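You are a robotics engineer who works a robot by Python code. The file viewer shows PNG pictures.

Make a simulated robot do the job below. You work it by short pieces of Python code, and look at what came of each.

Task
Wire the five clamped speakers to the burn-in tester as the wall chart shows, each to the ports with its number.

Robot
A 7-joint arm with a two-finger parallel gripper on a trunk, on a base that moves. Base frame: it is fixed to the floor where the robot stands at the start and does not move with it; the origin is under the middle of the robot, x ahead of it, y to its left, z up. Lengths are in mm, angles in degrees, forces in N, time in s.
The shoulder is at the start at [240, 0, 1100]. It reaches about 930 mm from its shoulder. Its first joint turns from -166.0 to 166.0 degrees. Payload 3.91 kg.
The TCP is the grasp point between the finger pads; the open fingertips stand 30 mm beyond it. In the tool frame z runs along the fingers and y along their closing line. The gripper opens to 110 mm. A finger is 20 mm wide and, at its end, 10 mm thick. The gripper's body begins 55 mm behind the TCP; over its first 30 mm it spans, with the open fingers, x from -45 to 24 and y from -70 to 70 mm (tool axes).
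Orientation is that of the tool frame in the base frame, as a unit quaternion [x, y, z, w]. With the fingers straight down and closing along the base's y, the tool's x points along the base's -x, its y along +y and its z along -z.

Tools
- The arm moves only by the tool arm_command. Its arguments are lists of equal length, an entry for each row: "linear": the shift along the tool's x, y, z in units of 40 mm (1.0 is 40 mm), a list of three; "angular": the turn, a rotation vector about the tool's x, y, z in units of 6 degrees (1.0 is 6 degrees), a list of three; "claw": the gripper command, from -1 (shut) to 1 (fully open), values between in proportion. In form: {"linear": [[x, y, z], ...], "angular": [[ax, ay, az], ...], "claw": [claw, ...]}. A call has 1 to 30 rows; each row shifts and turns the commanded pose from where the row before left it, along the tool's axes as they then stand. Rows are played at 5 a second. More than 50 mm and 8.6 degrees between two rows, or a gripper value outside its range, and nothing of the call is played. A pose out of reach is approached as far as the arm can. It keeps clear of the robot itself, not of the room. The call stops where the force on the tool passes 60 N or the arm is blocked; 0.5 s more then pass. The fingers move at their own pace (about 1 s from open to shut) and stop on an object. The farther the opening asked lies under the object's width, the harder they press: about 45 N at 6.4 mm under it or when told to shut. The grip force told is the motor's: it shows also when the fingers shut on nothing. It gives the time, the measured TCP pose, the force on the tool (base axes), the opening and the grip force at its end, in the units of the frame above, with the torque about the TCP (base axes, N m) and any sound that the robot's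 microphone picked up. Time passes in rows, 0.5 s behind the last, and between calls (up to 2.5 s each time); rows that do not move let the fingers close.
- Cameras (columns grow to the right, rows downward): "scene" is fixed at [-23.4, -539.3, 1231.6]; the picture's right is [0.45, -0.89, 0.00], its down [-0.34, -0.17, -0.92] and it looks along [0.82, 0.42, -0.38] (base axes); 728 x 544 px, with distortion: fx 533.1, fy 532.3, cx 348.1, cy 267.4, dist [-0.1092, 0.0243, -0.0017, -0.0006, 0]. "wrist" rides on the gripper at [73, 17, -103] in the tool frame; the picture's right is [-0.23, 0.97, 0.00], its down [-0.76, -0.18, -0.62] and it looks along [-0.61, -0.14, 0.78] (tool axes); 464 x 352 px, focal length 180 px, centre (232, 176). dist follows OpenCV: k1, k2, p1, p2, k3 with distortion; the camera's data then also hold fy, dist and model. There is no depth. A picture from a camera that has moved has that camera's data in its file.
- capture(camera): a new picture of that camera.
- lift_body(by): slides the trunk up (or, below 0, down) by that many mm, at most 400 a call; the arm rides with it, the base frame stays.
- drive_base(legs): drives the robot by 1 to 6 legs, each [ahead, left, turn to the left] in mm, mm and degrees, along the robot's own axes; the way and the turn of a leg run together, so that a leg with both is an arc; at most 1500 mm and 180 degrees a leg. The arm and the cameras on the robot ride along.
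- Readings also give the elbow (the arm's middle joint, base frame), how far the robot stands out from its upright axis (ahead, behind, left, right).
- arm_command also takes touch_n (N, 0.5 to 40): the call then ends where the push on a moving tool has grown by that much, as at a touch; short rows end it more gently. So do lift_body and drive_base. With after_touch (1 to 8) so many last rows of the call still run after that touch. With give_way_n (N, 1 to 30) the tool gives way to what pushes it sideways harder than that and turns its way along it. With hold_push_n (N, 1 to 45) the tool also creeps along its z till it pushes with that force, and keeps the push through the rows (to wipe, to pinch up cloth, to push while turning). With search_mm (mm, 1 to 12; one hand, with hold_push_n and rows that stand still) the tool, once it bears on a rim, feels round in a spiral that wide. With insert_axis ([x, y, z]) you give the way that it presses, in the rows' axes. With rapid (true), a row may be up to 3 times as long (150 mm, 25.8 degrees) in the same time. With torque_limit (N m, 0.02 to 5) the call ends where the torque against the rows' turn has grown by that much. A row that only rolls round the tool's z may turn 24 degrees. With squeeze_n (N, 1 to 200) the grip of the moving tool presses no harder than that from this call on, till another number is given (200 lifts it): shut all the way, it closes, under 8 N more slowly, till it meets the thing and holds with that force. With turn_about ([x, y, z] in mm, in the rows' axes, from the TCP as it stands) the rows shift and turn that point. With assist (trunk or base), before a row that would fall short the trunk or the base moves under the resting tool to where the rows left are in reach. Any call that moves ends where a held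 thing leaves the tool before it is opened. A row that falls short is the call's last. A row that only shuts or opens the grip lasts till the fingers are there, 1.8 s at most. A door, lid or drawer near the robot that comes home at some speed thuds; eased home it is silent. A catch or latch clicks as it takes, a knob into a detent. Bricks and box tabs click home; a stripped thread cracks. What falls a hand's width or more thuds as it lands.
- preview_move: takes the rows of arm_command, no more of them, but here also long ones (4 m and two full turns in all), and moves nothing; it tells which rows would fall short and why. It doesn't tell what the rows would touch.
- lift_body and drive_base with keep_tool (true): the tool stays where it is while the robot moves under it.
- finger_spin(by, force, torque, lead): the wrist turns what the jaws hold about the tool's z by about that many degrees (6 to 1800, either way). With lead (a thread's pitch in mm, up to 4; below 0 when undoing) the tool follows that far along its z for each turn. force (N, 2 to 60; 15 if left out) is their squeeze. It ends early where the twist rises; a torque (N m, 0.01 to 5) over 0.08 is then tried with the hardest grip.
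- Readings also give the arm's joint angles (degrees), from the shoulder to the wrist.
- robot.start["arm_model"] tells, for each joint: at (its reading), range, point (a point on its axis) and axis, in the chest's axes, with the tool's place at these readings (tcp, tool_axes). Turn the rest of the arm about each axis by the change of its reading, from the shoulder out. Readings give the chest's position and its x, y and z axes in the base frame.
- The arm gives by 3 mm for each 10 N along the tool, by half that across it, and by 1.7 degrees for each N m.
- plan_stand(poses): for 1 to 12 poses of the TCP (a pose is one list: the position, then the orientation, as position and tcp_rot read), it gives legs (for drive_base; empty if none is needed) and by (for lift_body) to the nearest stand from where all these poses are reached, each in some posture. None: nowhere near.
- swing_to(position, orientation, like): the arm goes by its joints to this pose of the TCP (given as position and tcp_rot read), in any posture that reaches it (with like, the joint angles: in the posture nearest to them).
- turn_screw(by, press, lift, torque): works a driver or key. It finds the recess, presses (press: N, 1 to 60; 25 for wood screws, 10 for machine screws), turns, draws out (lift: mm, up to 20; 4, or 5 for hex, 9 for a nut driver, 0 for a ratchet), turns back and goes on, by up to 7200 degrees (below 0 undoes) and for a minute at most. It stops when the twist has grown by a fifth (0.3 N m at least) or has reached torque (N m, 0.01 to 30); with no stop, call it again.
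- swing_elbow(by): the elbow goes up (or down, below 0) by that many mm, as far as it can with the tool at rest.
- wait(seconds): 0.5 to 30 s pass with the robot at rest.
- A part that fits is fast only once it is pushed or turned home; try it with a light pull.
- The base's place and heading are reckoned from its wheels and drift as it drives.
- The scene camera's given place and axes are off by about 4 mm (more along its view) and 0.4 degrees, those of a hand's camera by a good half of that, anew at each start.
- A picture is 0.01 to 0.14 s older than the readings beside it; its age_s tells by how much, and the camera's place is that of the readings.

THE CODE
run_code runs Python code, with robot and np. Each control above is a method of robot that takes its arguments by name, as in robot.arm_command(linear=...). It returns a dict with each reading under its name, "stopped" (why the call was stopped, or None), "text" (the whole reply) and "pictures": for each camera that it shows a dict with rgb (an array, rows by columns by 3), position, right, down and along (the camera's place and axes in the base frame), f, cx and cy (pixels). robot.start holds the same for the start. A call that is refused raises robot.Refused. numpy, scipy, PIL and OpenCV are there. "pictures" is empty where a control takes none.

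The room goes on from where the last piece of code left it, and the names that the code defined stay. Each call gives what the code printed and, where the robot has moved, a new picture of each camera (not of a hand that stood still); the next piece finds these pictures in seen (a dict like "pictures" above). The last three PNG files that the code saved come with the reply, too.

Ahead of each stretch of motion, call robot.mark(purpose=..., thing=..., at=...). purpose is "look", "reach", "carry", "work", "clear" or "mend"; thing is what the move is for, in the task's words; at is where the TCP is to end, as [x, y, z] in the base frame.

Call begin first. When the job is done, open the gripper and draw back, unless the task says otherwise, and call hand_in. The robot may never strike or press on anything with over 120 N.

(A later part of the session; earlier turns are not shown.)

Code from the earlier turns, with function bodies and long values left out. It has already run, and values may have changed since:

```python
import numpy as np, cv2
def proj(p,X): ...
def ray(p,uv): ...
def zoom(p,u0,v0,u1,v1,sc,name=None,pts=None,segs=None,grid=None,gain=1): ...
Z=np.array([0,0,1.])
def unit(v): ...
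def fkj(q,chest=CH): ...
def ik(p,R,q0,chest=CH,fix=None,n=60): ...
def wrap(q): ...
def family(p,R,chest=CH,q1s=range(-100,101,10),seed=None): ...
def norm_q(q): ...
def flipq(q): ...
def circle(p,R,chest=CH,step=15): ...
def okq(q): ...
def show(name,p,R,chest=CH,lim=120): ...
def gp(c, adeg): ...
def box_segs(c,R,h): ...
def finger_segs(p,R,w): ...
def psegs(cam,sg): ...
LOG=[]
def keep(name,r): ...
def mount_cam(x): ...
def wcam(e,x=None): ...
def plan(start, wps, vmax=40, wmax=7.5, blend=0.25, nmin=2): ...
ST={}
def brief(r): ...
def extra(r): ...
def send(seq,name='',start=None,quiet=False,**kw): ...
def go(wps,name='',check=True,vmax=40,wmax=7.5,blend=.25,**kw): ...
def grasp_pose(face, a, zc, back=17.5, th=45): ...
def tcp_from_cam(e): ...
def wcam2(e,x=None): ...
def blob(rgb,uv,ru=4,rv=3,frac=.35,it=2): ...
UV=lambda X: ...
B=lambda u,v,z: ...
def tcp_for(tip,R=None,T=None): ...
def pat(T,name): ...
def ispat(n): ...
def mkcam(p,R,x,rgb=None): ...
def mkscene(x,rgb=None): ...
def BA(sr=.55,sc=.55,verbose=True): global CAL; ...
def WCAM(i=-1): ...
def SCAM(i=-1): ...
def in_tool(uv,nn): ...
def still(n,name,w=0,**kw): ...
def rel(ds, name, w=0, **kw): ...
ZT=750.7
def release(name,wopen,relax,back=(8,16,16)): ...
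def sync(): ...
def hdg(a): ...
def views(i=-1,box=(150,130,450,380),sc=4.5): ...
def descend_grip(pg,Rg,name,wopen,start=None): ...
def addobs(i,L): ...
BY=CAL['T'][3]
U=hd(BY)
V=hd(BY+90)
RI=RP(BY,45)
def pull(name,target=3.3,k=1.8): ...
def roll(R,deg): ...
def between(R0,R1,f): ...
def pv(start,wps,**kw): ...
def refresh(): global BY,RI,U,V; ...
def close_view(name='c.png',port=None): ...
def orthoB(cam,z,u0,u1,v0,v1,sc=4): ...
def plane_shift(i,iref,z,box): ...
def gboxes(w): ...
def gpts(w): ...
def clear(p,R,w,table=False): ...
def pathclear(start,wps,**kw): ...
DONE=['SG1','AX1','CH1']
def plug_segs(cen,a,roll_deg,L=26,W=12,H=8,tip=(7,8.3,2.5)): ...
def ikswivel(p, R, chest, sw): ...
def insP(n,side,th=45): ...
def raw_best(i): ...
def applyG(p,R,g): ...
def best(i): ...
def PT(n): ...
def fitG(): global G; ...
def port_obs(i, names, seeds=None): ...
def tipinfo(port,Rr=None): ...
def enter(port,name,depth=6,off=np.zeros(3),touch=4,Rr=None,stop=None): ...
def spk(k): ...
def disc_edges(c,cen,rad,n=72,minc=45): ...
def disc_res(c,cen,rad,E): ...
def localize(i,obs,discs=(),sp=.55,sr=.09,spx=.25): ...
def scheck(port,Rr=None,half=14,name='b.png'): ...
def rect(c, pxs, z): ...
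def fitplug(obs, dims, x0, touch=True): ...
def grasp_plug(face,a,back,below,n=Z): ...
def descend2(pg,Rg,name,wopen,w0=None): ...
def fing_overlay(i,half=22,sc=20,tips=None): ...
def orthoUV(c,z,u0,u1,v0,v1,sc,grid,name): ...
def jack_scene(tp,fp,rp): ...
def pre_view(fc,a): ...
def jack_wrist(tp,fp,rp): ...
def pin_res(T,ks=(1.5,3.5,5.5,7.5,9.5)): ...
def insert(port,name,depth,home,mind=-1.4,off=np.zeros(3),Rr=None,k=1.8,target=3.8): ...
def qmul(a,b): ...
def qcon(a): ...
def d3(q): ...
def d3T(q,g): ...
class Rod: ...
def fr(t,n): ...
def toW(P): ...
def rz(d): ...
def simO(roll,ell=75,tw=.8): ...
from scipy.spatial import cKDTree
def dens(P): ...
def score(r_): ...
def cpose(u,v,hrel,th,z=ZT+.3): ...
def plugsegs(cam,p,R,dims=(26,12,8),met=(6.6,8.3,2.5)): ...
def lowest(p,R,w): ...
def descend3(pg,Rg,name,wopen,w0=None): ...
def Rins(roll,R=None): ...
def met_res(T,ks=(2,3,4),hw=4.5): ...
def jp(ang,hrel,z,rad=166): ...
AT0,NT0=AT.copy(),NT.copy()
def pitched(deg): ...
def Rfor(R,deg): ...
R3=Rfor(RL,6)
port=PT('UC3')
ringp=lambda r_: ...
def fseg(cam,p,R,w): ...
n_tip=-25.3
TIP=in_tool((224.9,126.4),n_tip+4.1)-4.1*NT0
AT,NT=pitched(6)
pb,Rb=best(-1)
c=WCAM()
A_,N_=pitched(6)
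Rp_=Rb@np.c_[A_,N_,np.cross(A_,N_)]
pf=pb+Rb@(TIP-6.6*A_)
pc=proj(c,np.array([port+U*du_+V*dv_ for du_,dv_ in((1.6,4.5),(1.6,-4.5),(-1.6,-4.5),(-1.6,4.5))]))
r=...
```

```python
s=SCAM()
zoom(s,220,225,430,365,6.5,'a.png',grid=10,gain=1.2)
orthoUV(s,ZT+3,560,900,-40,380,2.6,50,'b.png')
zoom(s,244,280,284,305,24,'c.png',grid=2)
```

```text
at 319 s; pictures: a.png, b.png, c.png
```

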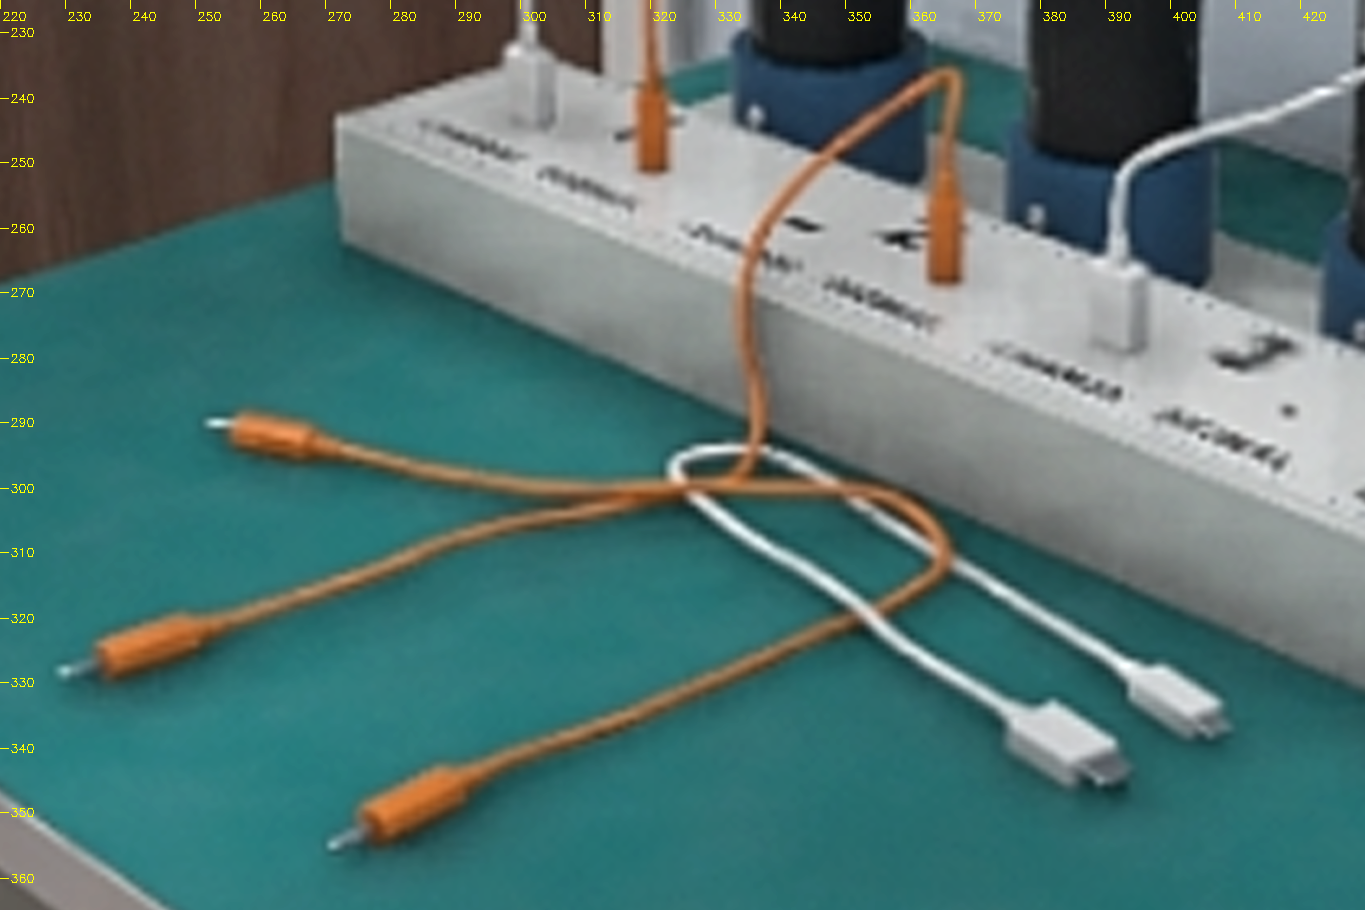

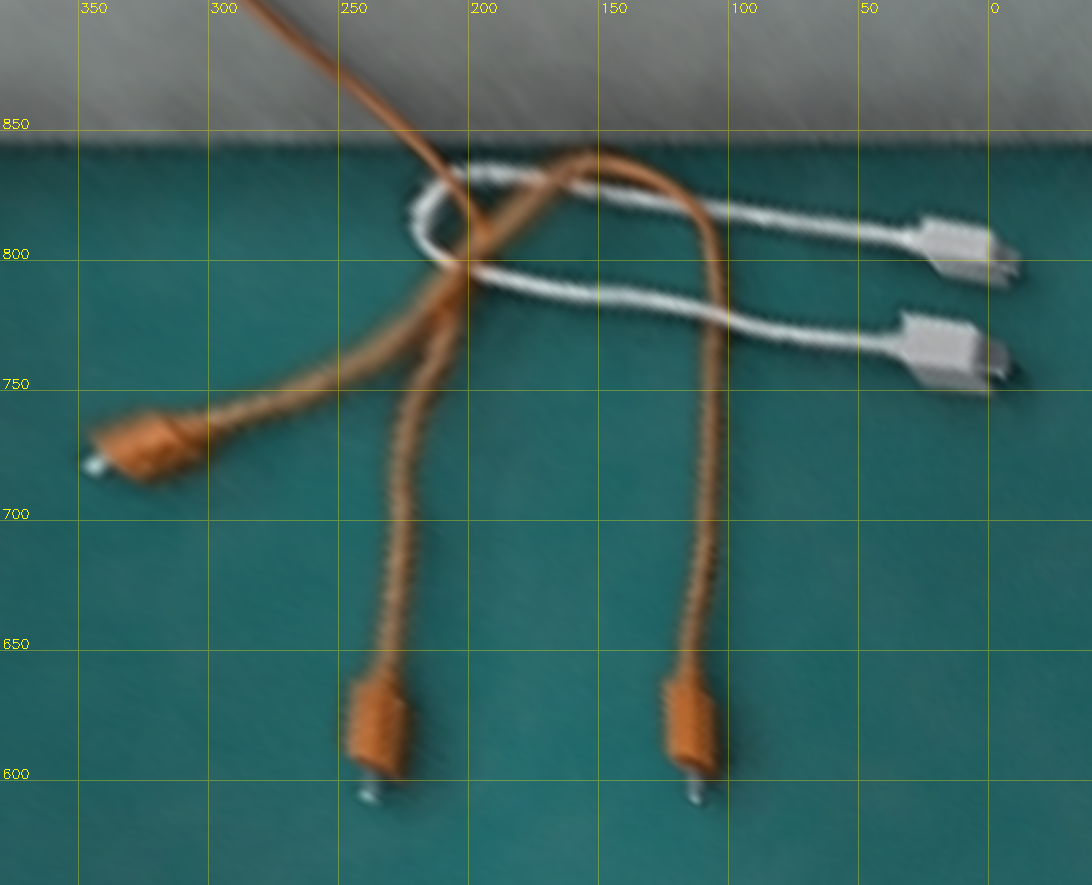

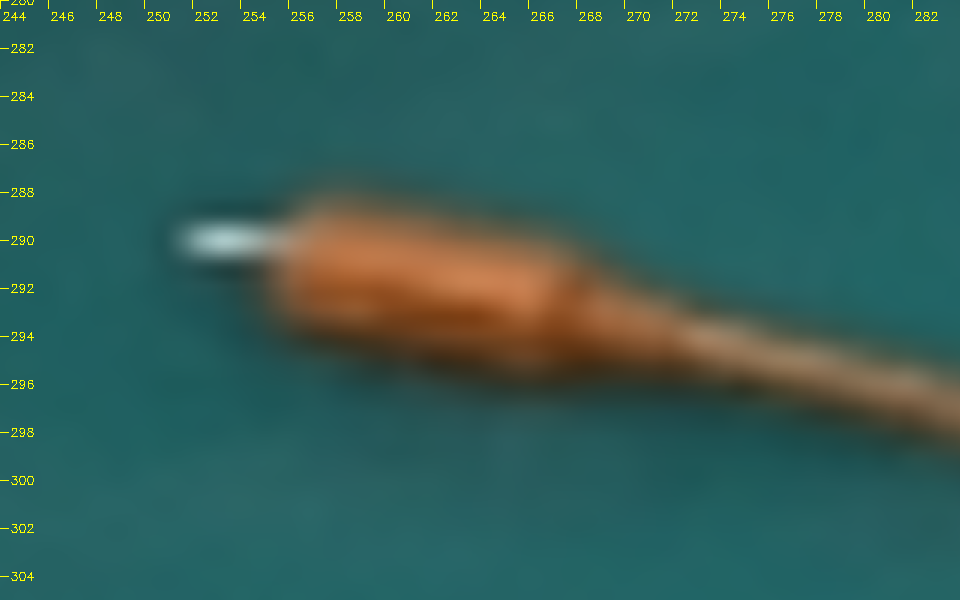

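```python
fc,a=jack_scene((251.4,289.8),(256.2,290.8),(267.5,293.0))
pg,Rg=grasp_pose(fc,a,ZT-.2,18.5); print(UV(fc),hdg(a)-BY,pg)
r=release('white lead 3, small plug',19,2.0,back=(8,18,22)); DONE.append('UC3')
AT,NT=AT0.copy(),NT0.copy()
sync(); pb,Rb=best(-1)
wps=[(B(930,175,1010),between(Rb,Rg,.2),22),(B(800,265,900),between(Rb,Rg,.75),22),(pg+Z*45+U*6,Rg,22),(pg+Z*21,Rg,22)]
print(UV(pb),pathclear((pb,Rb,19),wps),pv((pb,Rb,19),wps))
s=SCAM(); zoom(s,380,140,500,290,6,'a.png',grid=10)
```

```text
jack [788.14  95.67 756.  ] [788.67  83.73 756.  ] [790.49  56.44 756.  ] 93.41727699709301
[720.68 331.21 756.  ] 112.11412137084184 [790.77  50.13 778.78]
release t 320.6 p [1011.7, -185.2, 996.7] F [0.1, 0.1, 0.3] T [-0.01, -0.01, 0.0] w 18.8 gf 0 q [-15, 86, 74, 67, -112, -82, 57] stop None | joints allow a turn about the tool's z of: [110.0, -250.0]
[1017.21  143.05  996.73] (15, 0, (31.0, 'UC3', np.str_('tipR'))) (15, 'every row is in reach')
at 321 s; pictures: scene, wrist, a.png
```

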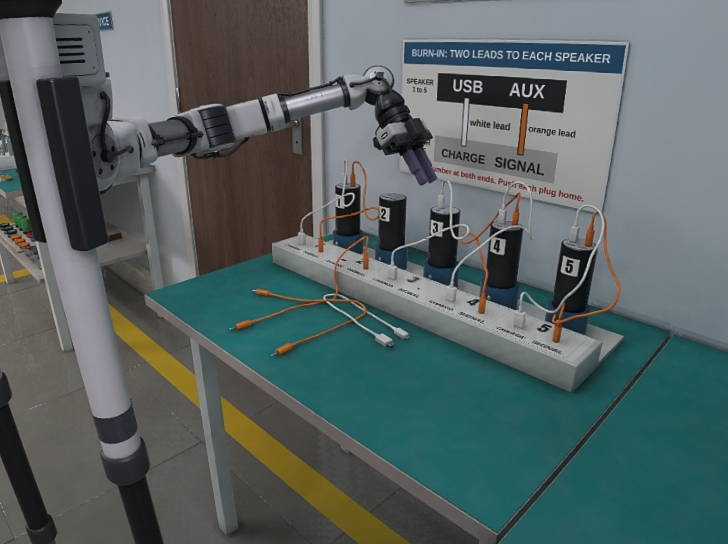

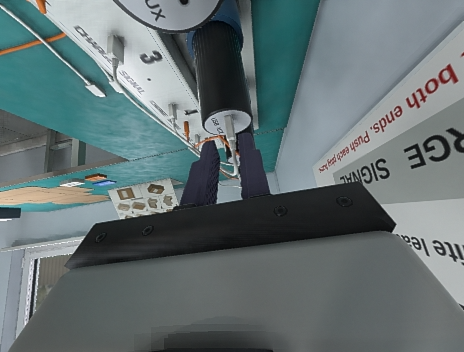

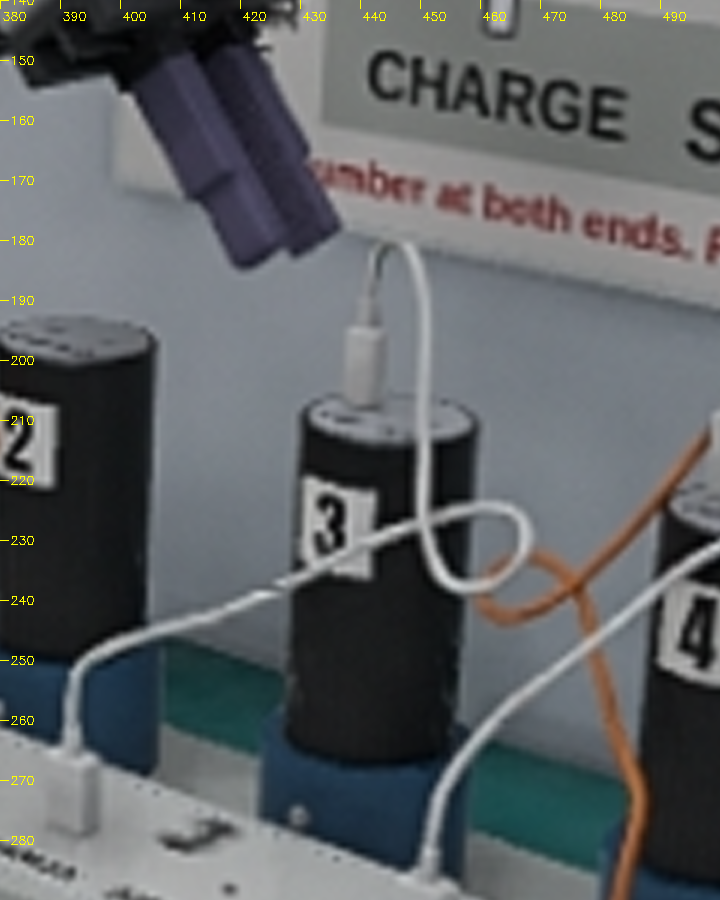

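```python
iUC3=len(LOG)-1
robot.mark(purpose='reach',thing='orange lead 3, first jack',at=pg.round().tolist())
r=go(wps,'pre SG3')
pre_view(fc,a)
c=WCAM(iUC3); zoom(c,80,20,280,210,5,'b.png',grid=10,gain=1.2)
```

```text
pre SG3 15 rows t 323.8 p [791.5, 54.8, 801.1] F [0.7, -0.4, -0.7] T [0.01, 0.0, -0.01] w 21.6 gf 0 q [-19, 99, 122, 115, -91, -102, -7] stop None | joints allow a turn about the tool's z of: [170.0, -160.0]
    err [0.73 4.67 1.32] [ 0.34 -0.2   0.27]
at 324 s; pictures: scene, wrist, a.png, b.png
```

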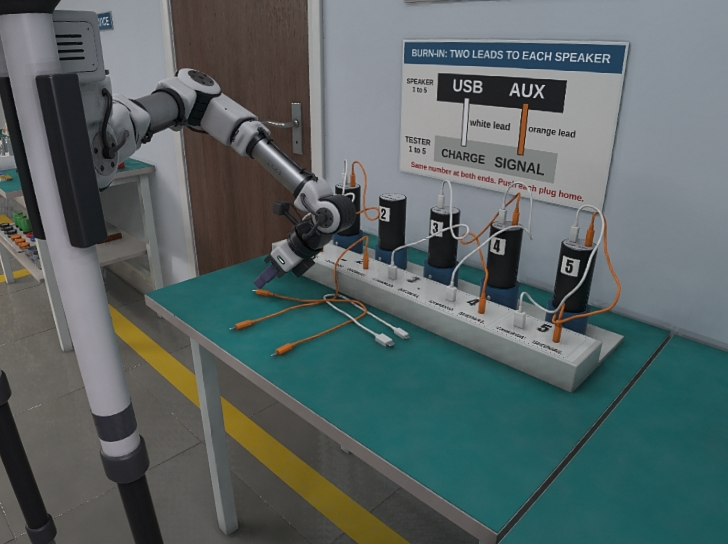

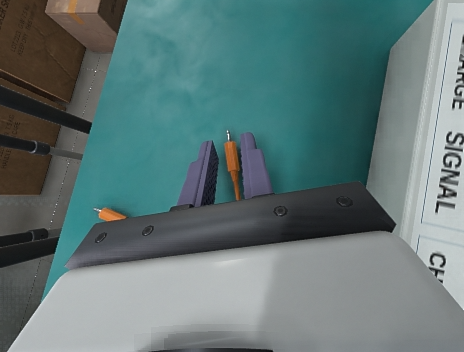

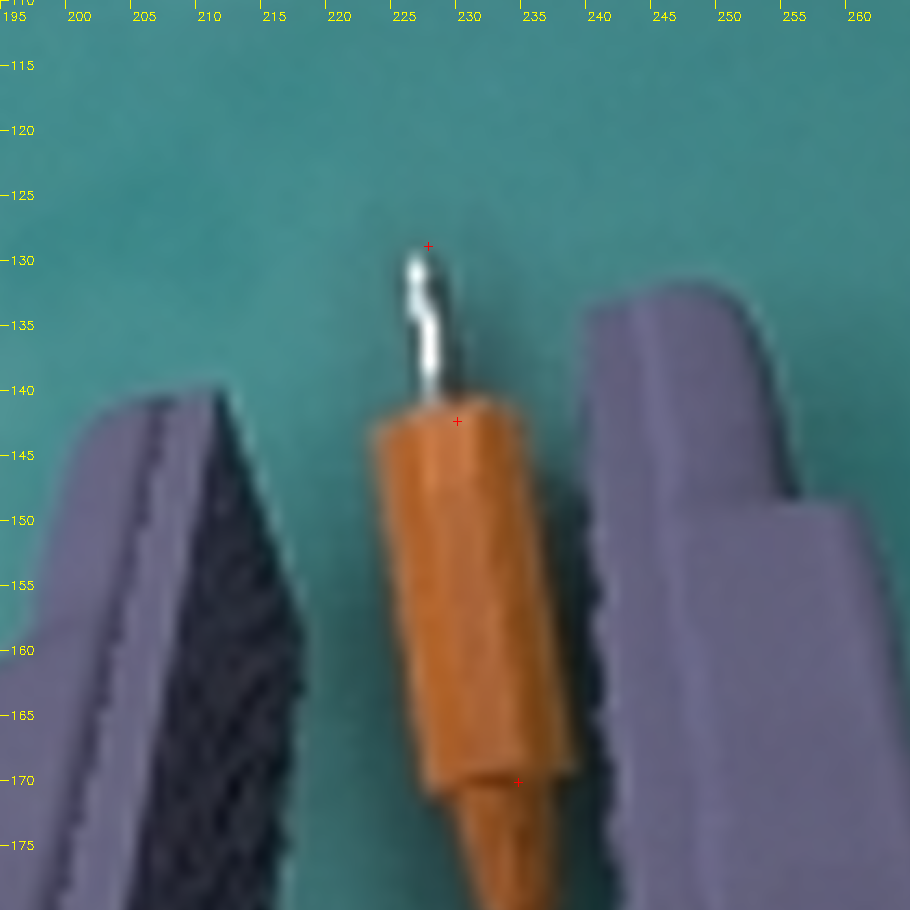

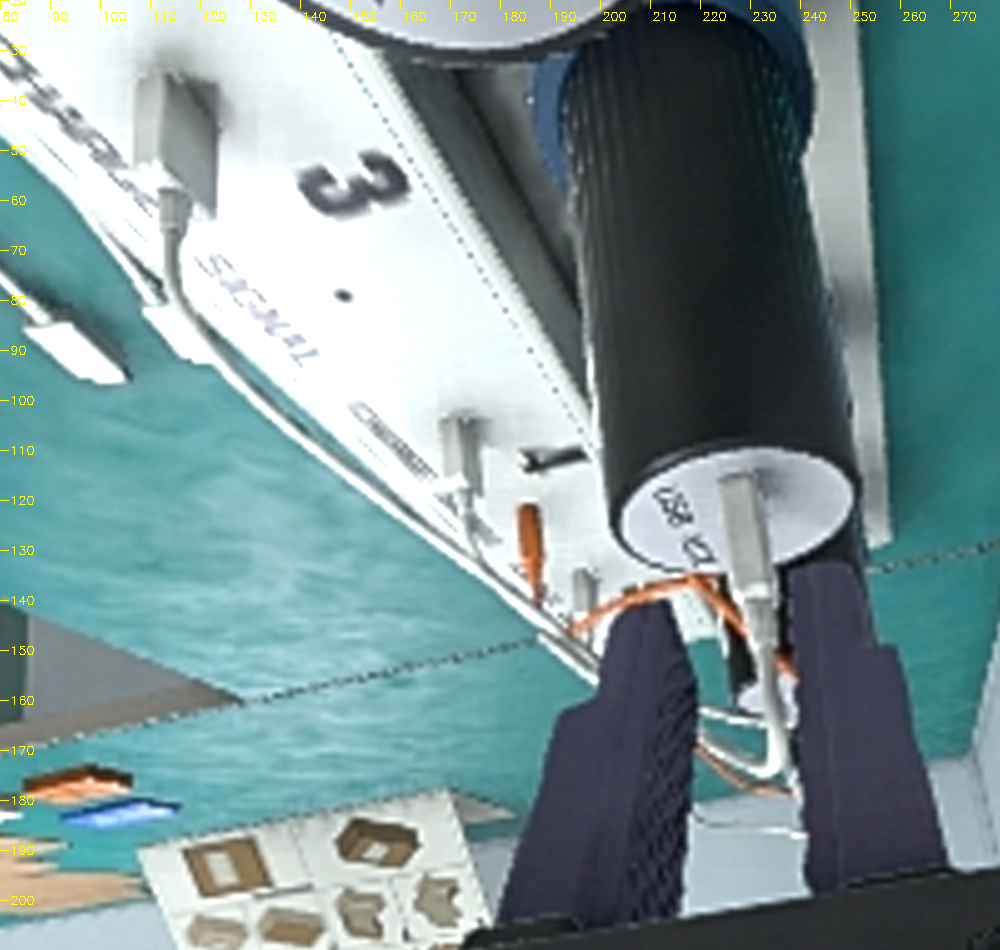

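```python
fc,a=jack_wrist((227.6,129.3),(229.0,141.2),(233.3,170.0))
pg,Rg=grasp_pose(fc,a,ZT-.2,18.5)
r=descend3(pg,Rg,'grip SG3',20,21.6)
close_view('a.png')
c=WCAM(iUC3); s=SCAM(iUC3)
def dens_(P,n=30):
    P=np.array(P,float); return np.concatenate([np.linspace(P[i],P[i+1],n) for i in range(len(P)-1)])
wc=dens_([(114,65),(115,76),(120,86),(135,103),(160,122),(188,147),(199,157),(220,170),(232,176),(236,170)])
for q in [(392,258),(394,250),(402,245.5),(410,243),(424,238),(440,231),(450,226.5),(460,224.5),(468,229),(458,238),(450,228),(450,200)]:
    d=ray(s,q); ts=np.arange(900,1250,1.); X=s['position']+ts[:,None]*unit(d); uv=proj(c,X); D=np.linalg.norm(uv[:,None]-wc[None],axis=2).min(1); i=D.argmin(); print(q,UV(X[i]).round(),D[i].round(1),uv[i].round())
```

```text
jack [787.6   96.32 756.  ] [788.22  83.04 759.2 ] [789.48  54.63 759.2 ] 92.53328814354006 92.58026604809857
grip SG3 7 rows t 325.9 p [791.6, 53.3, 778.7] F [1.9, -0.3, 3.7] T [0.04, -0.05, 0.02] w 10.2 gf 45 q [-18, 98, 124, 114, -89, -100, -7] stop None | mean force: [2.11, -0.35, 3.72] | joints allow a turn about the tool's z of: [170.0, -160.0]
    err [ 1.92  3.22 -0.08] [-0.18  0.01  0.17]
(392, 258) [897. 114. 842.] 1.1 [113.  65.]
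(394, 250) [898. 111. 859.] 0.2 [116.  79.]
(402, 245.5) [902.  95. 872.] 0.2 [130.  97.]
(410, 243) [908.  80. 880.] 0.3 [142. 108.]
(424, 238) [921.  57. 892.] 0.5 [162. 123.]
(440, 231) [935.  31. 909.] 0.3 [180. 140.]
(450, 226.5) [942.  15. 920.] 0.3 [190. 149.]
(460, 224.5) [948.  -3. 927.] 0.1 [198. 156.]
(468, 229) [945. -22. 924.] 0.2 [200. 158.]
(458, 238) [932. -11. 907.] 0.2 [190. 149.]
(450, 228) [941.  14. 918.] 0.1 [190. 148.]
(450, 200) [978.  43. 958.] 0.3 [210. 164.]
at 326 s; pictures: scene, wrist, a.png
```

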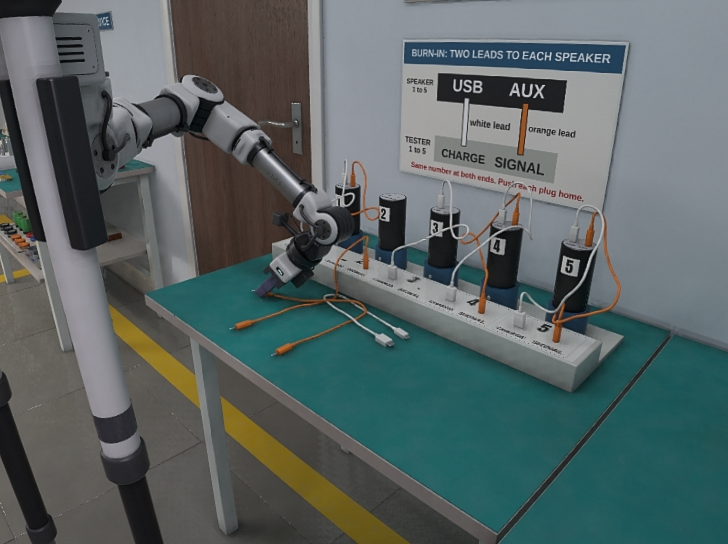

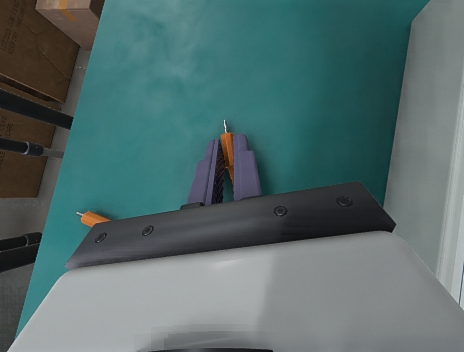

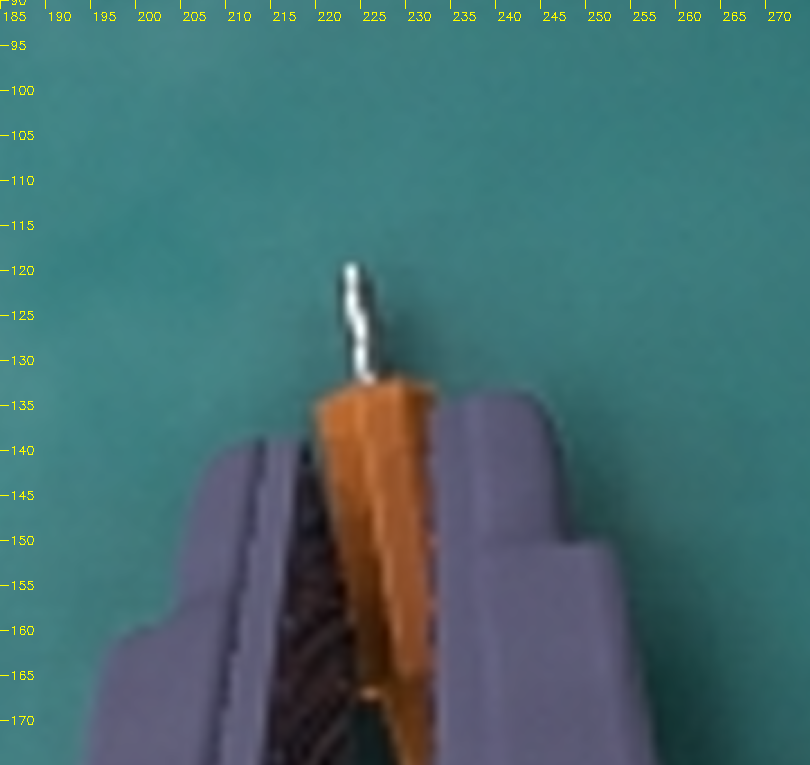

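```python
TIP=in_tool((224.5,119.3),-23.6); print(TIP,TIP@AT)
port=PT('SG3'); sync(); pb,Rb=best(-1); t0=pb+Rb@TIP; print(UV(t0))
wps=[(tcp_for(t0+Z*28+U*3-V*6,Rb),Rb,0)]
for (u,v,z),f in (((735,270,840),.28),((775,150,862),.68),((850,62,845),.96)):
    R=between(Rb,RI,f); wps.append((tcp_for(B(u,v,z),R),R,0))
wps.append((tcp_for(port+Z*12),RI,0))
CAB={'O2':[(895,185,840),(893,188,875),(872,205,850),(850,215,820),(835,205,790),(820,198,760)],
     'W2':[(897,114,842),(898,111,859),(902,95,872),(908,80,880),(921,57,892),(935,31,909),(948,-3,927),(945,-22,924),(932,-11,907),(941,14,918),(978,43,958),(1005,75,984),(1017,91,970)]}
def cabclear(st,wps,names=None,w=12):
    seq=plan(st,wps); P,lab=gpts(w); out={}
    for nme,pl in CAB.items():
        if names and nme not in names: continue
        C=np.array([B(*q) for q in dens_(pl,8)]); T=cKDTree(C); m=[]
        for i,x in enumerate(seq):
            d,_=T.query(P@x[1].T+x[0]); j=d.argmin(); m.append((round(float(d[j]),1),i,str(lab[j])))
        out[nme]=min(m)
    return out
print(pathclear((pb,Rb,0),wps),pv((pb,Rb,0),wps),cabclear((pb,Rb,0),wps))
```

```text
[16.45  0.33 49.83] 46.86325703292725
[714.58 344.71 754.68]
(19, 18, (30.5, 'tester', np.str_('tipL'))) (19, 'every row is in reach') {'O2': (46.3, 0, 'body'), 'W2': (32.6, 18, 'finR')}
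at 326 s; pictures: scene, wrist
```

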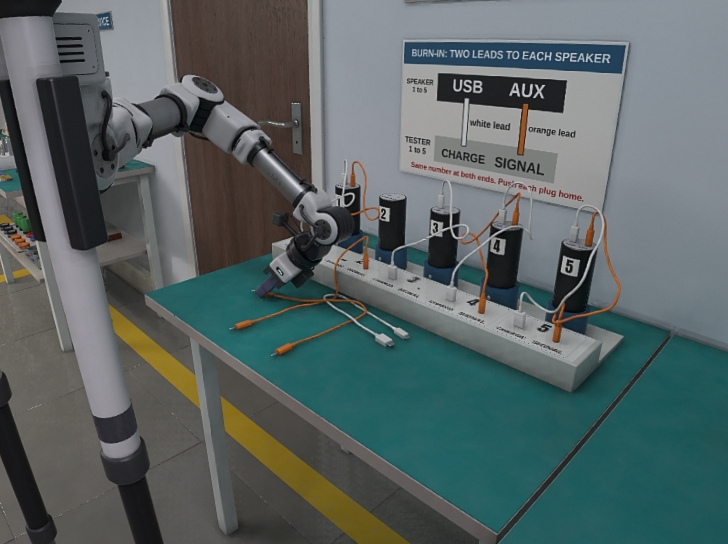

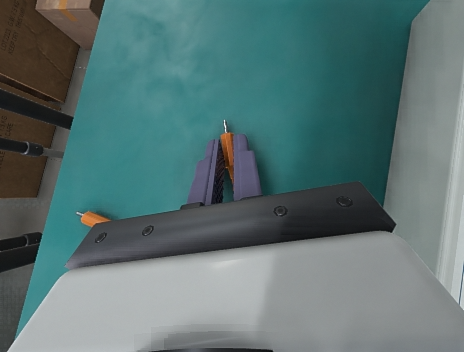

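```python
print(lowest(pb,Rb,10))
robot.mark(purpose='carry',thing='orange lead 3, first jack to tester SIGNAL 3',at=tcp_for(port-Z*14).round().tolist())
r=go(wps,'carry SG3')
tipinfo(port); close_view('a.png',port); scheck(port,half=20)
s=SCAM(); zoom(s,220,225,470,385,5.5,'c.png',grid=10,gain=1.2)
```

```text
-0.6
carry SG3 19 rows t 330.2 p [841.4, -232.4, 858.9] F [-1.0, 0.0, 0.0] T [0.02, -0.04, 0.04] w 10.2 gf 45 q [-9, 93, 108, 121, -38, -81, -105] stop None | joints allow a turn about the tool's z of: [300.0, -140.0]
    err [1.32 4.91 0.34] [0.01 0.49 0.24]
   tip-port [-2.6   0.34 12.04] rot [-0.03  0.49 -0.02]
   scene tip [417.6 282.8] port [418.26 288.16] per U,V,Z [[0.33, -0.15], [-0.41, -0.15], [0.03, -0.48]]
at 331 s; pictures: scene, wrist, a.png, b.png, c.png
```

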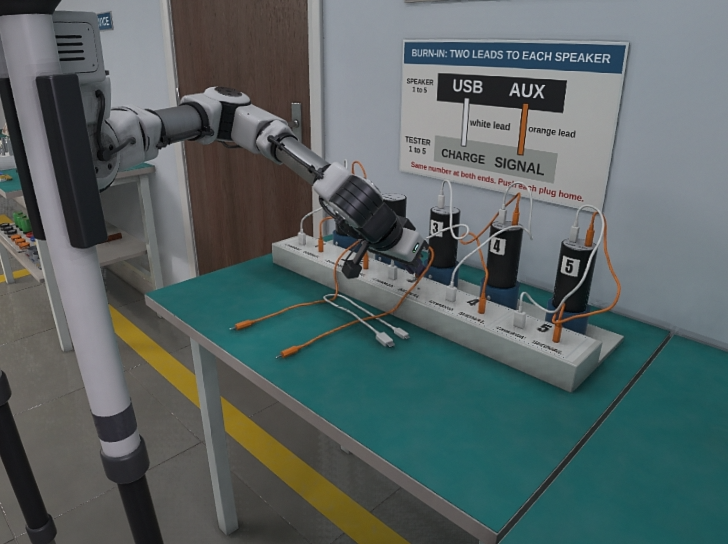

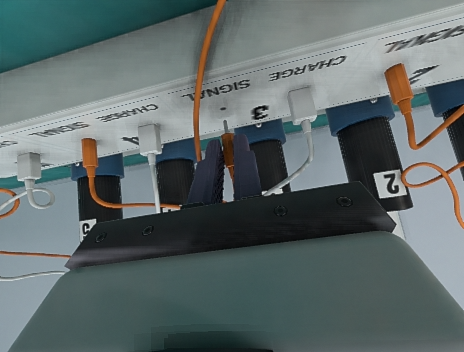

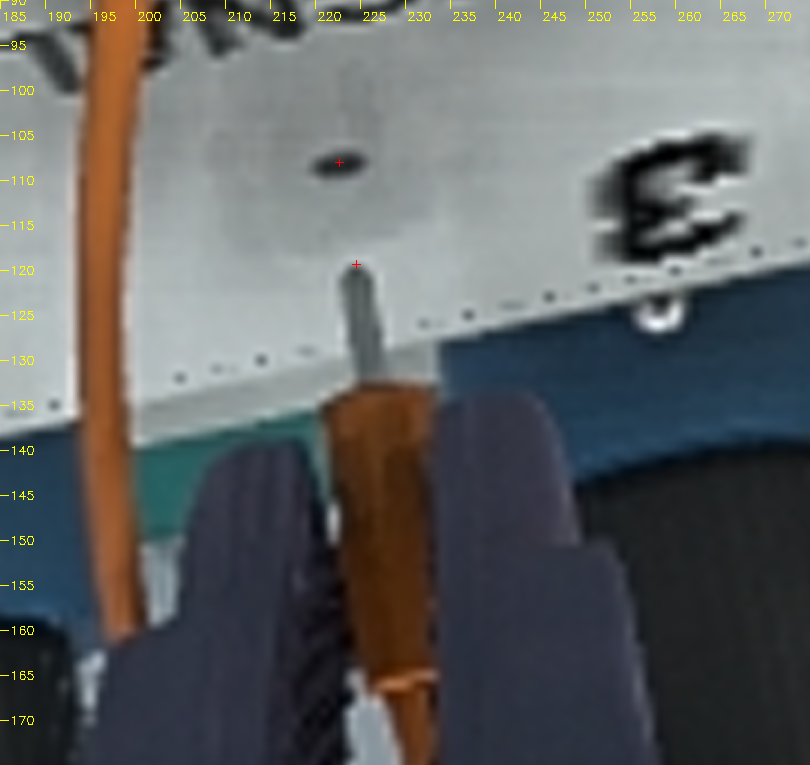

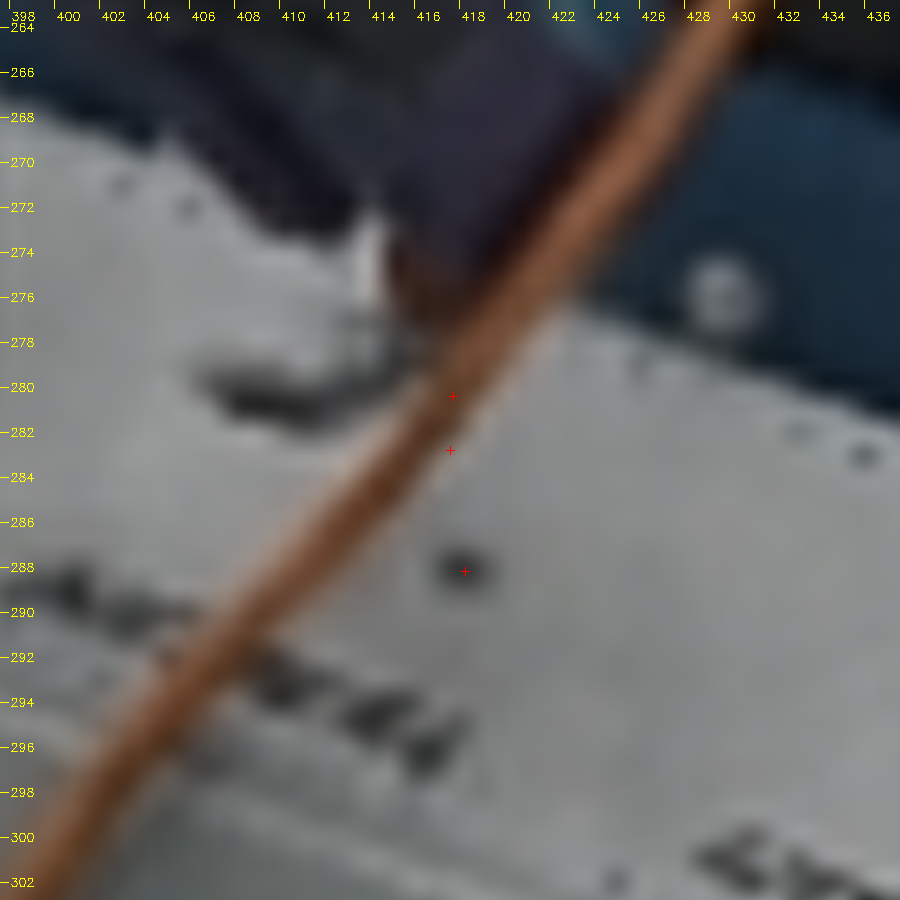

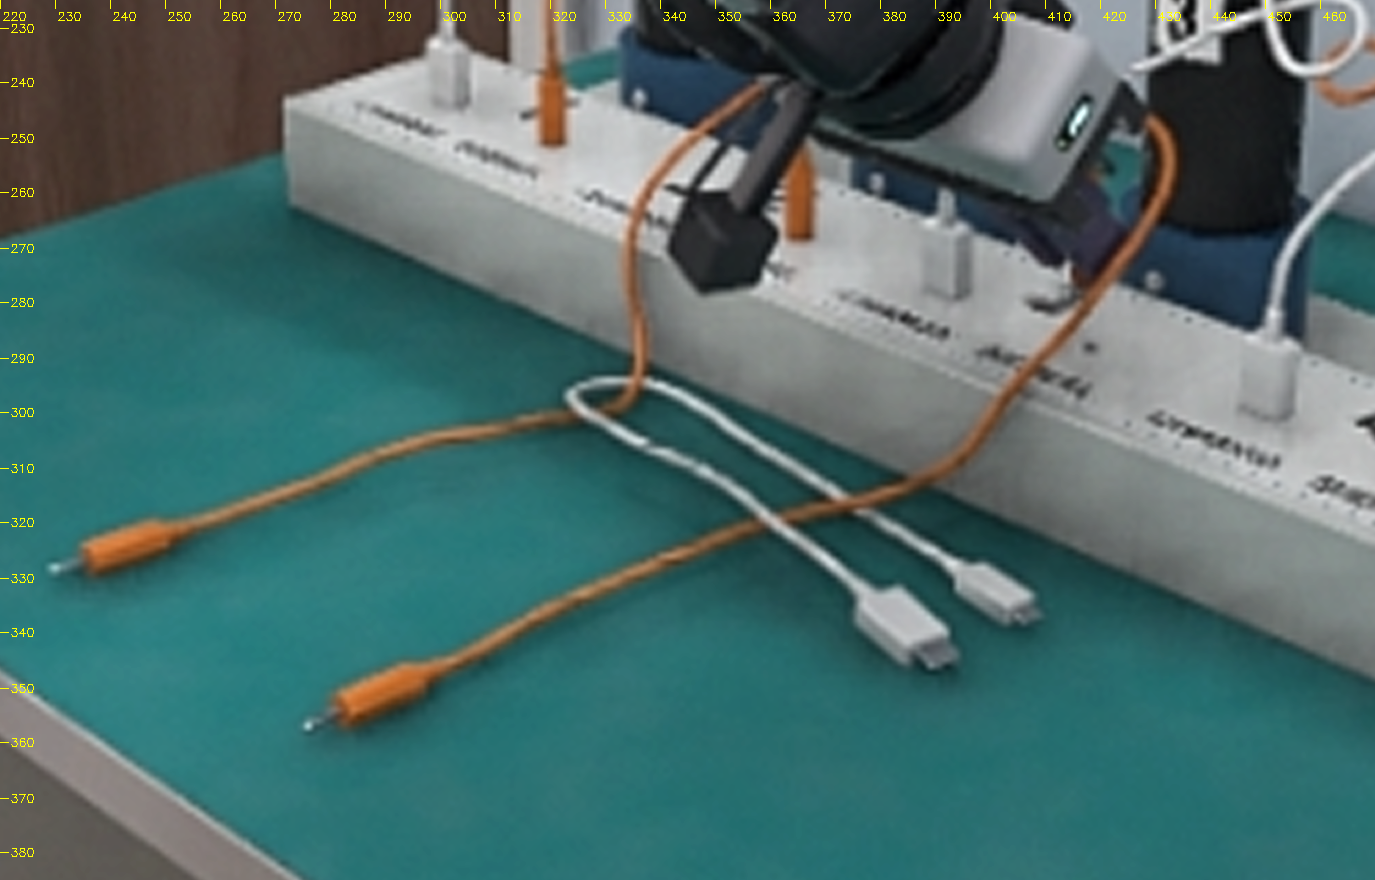

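```python
TIP=in_tool((224.5,119.4),-22.6); print(TIP,TIP@AT)
obs=port_obs(-1,['SG3']); print(obs)
localize(-1,obs); tipinfo(port)
robot.mark(purpose='work',thing='orange lead 3, first jack into tester SIGNAL 3',at=tcp_for(port-Z*14).round().tolist())
insert(port,'SG3',9,-14,k=1.9,target=4)
```

```text
[16.77  0.45 48.73] 46.31539419389316
[('SG3', array([222.67, 108.35]))]
   loc [-0.11  0.07 -0.23] [0. 0. 0.] SG3(0.0,-0.0) {} cost 0.1
   tip-port [-3.71  0.52 12.36] rot [-0.03  0.5  -0.02]
enter SG3 13 rows t 333.3 p [846.4, -234.8, 845.5] F [-0.4, -0.1, 0.8] T [0.02, 0.02, -0.01] w 10.2 gf 46 q [-8, 92, 110, 119, -36, -80, -106] stop stopped in row 10: the force on the tool changed by as much as was asked; the commanded pose now lies on the row's line, as far along as the tool got | joints allow a turn about the tool's z of: [300.0, -140.0] | stopped in row 10: the force on the tool changed by as much as was asked; the commanded pose now lies on the row's line, as far along as the tool got
    err [5.41 2.94 8.19] [-0.25 -0.14  0.28]
   tip-port [ 2.18 -0.99 -0.05] rot [-0.29 -0.16 -0.02]
at 333 s; pictures: scene, wrist, a.png
```

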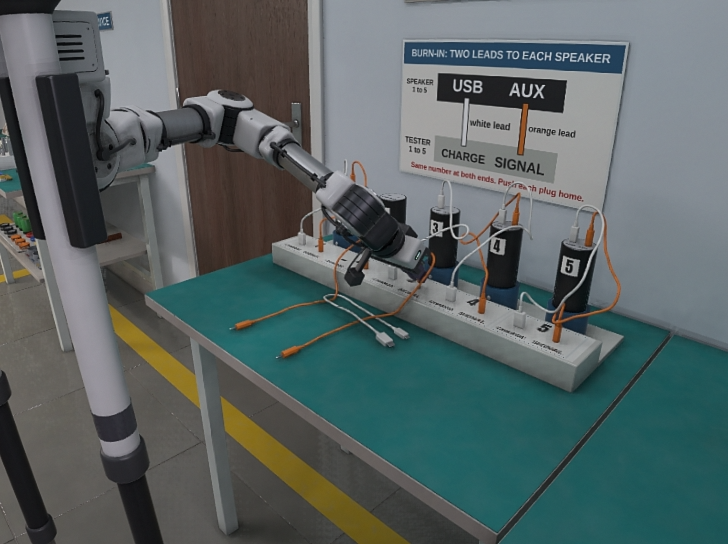

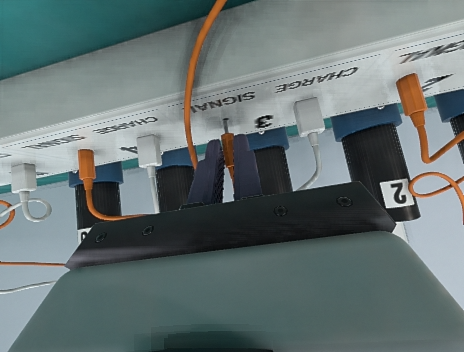

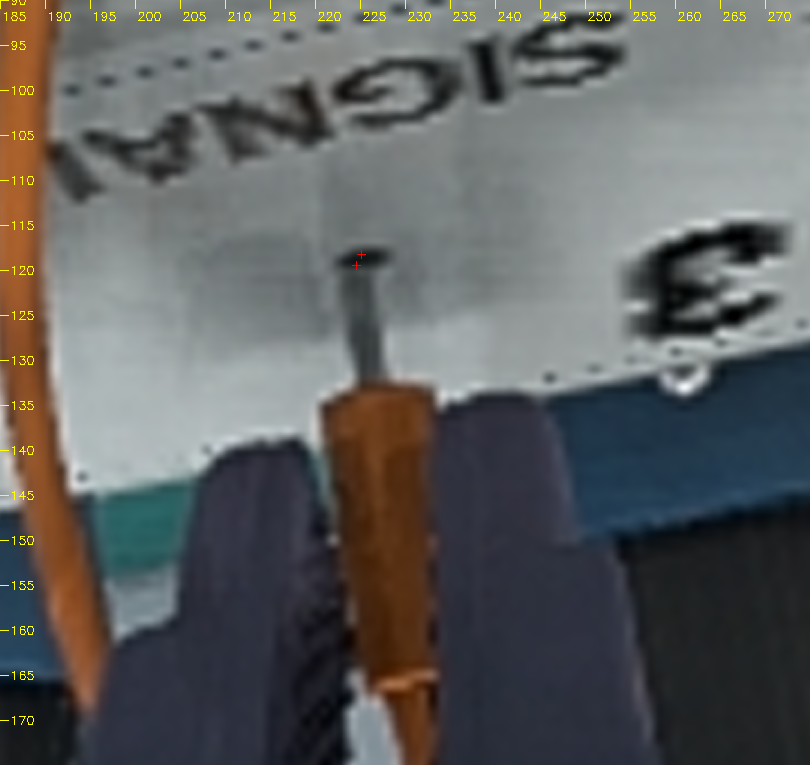

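```python
pb,Rb=best(-1); dl=Rb.T@(-U*1.7+V*.9+Z*.3)
r=rel([dl*.6,dl*.4],'shift SG3'); tipinfo(port)
r=still(8,'push SG3',hold_push_n=18,insert_axis=AT.tolist(),search_mm=2.5); d=tipinfo(port); print(r['text'][-300:])
if 'snap' in r['text'] and d[2]<-12:
    r=pull('pull SG3',4,1.9); tipinfo(port)
close_view('a.png',port)
```

```text
shift SG3 t 333.8 p [843.5, -233.8, 846.8] F [-0.7, -0.4, 0.0] T [-0.01, -0.02, 0.0] w 10.2 gf 45 q [-8, 92, 110, 120, -36, -80, -106] stop None | joints allow a turn about the tool's z of: [300.0, -140.0]
   tip-port [0.16 0.82 0.52] rot [-0.28 -0.16  0.02]
push SG3 t 338.5 p [841.6, -233.5, 831.3] F [-0.4, 1.2, 1.3] T [0.14, 0.08, 0.04] w 10.2 gf 44 q [-8, 90, 112, 120, -30, -81, -108] stop stopped in row 8: it sank and bears again, or is held from two sides; the commanded pose is now the measured one | mean force: [-1.69, 0.23, 6.79] | joints allow a turn about the tool's z of: [310.0, -140.0] | the tool went since the first touch: [-1.3, 0.8, -6.9] | heard: snap | stopped in row 8: it sank and bears again, or is held from two sides; the commanded pose is now the measured one
   tip-port [ -0.07  -0.25 -13.56] rot [-1.58 -2.43 -0.28]
22.8, 0.0]
stands out: [671.0, 340.0, 340.0, 401.0]
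chest position: [342.3, 122.0, 1102.9]
chest axes: [[1.0, 0.0038, 0.0003], [-0.0038, 1.0, -0.0003], [-0.0003, 0.0003, 1.0]]
heard: snap
stopped in row 8: it sank and bears again, or is held from two sides; the commanded pose is now the measured one
pull SG3 t 339.4 p [841.8, -233.6, 831.4] F [-1.1, 1.6, -1.4] T [0.12, 0.11, 0.04] w 10.2 gf 45 q [-8, 90, 112, 120, -31, -80, -108] stop None | mean force: [-1.37, 2.22, -1.81] | joints allow a turn about the tool's z of: [310.0, -140.0]
   tip-port [ -0.54  -0.11 -13.24] rot [-1.47 -2.24 -0.34]
at 339 s; pictures: scene, wrist, a.png
```

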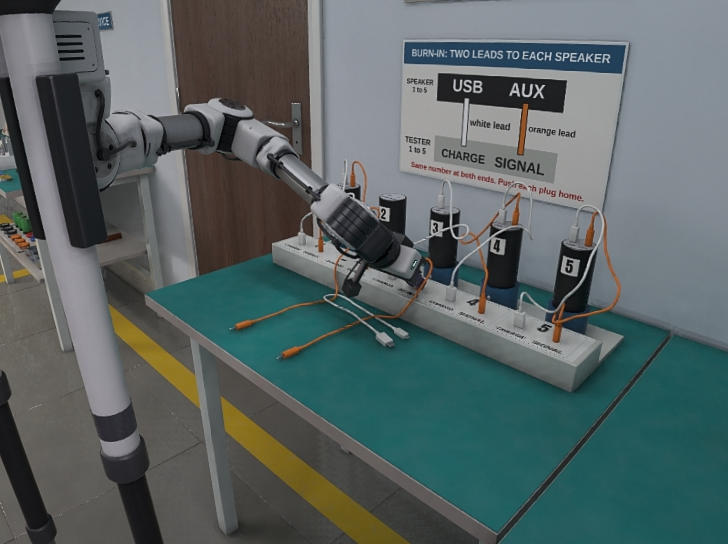

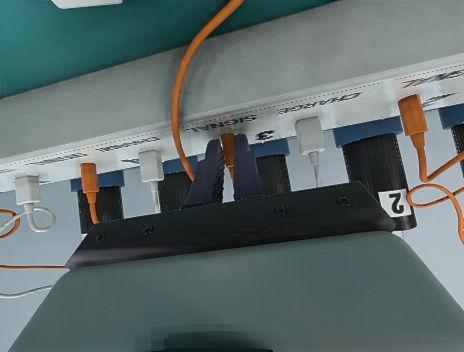

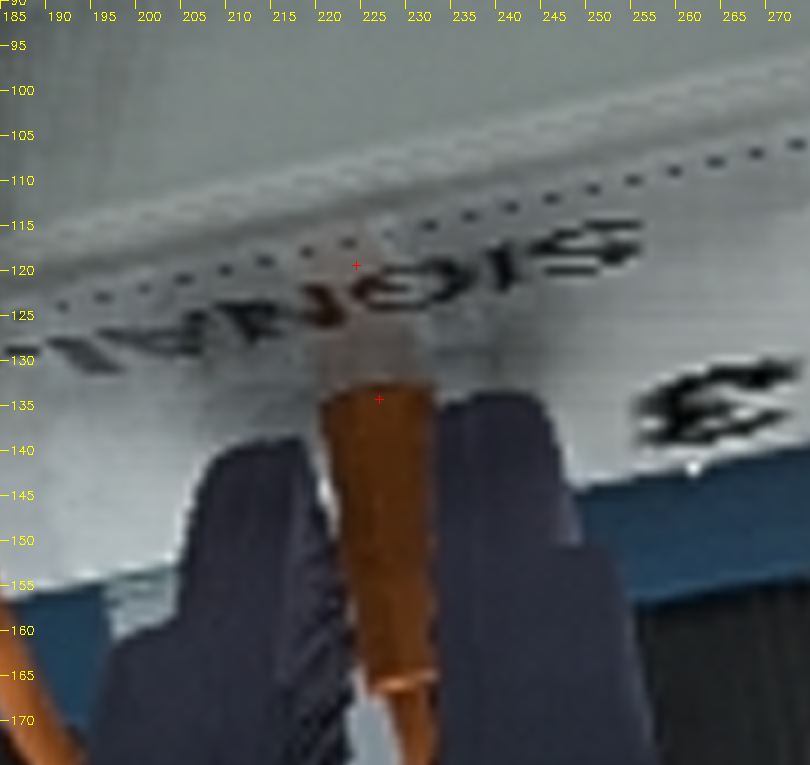

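```python
r=rel([-AT*1.2,AT*0,AT*0],'pull SG3'); tipinfo(port)
s=SCAM()
zoom(s,366,318,416,353,20,'a.png',grid=2)
orthoUV(s,ZT+3,560,900,-40,380,2.6,50,'b.png')
```

```text
pull SG3 t 340.1 p [841.9, -233.6, 831.4] F [-1.0, 2.7, -4.5] T [0.13, 0.15, 0.04] w 10.2 gf 44 q [-8, 90, 112, 120, -31, -80, -107] stop None | mean force: [-1.67, 2.29, -4.34] | joints allow a turn about the tool's z of: [310.0, -140.0]
   tip-port [  0.05  -0.23 -13.42] rot [-1.5  -2.08 -0.43]
at 340 s; pictures: scene, wrist, a.png, b.png
```

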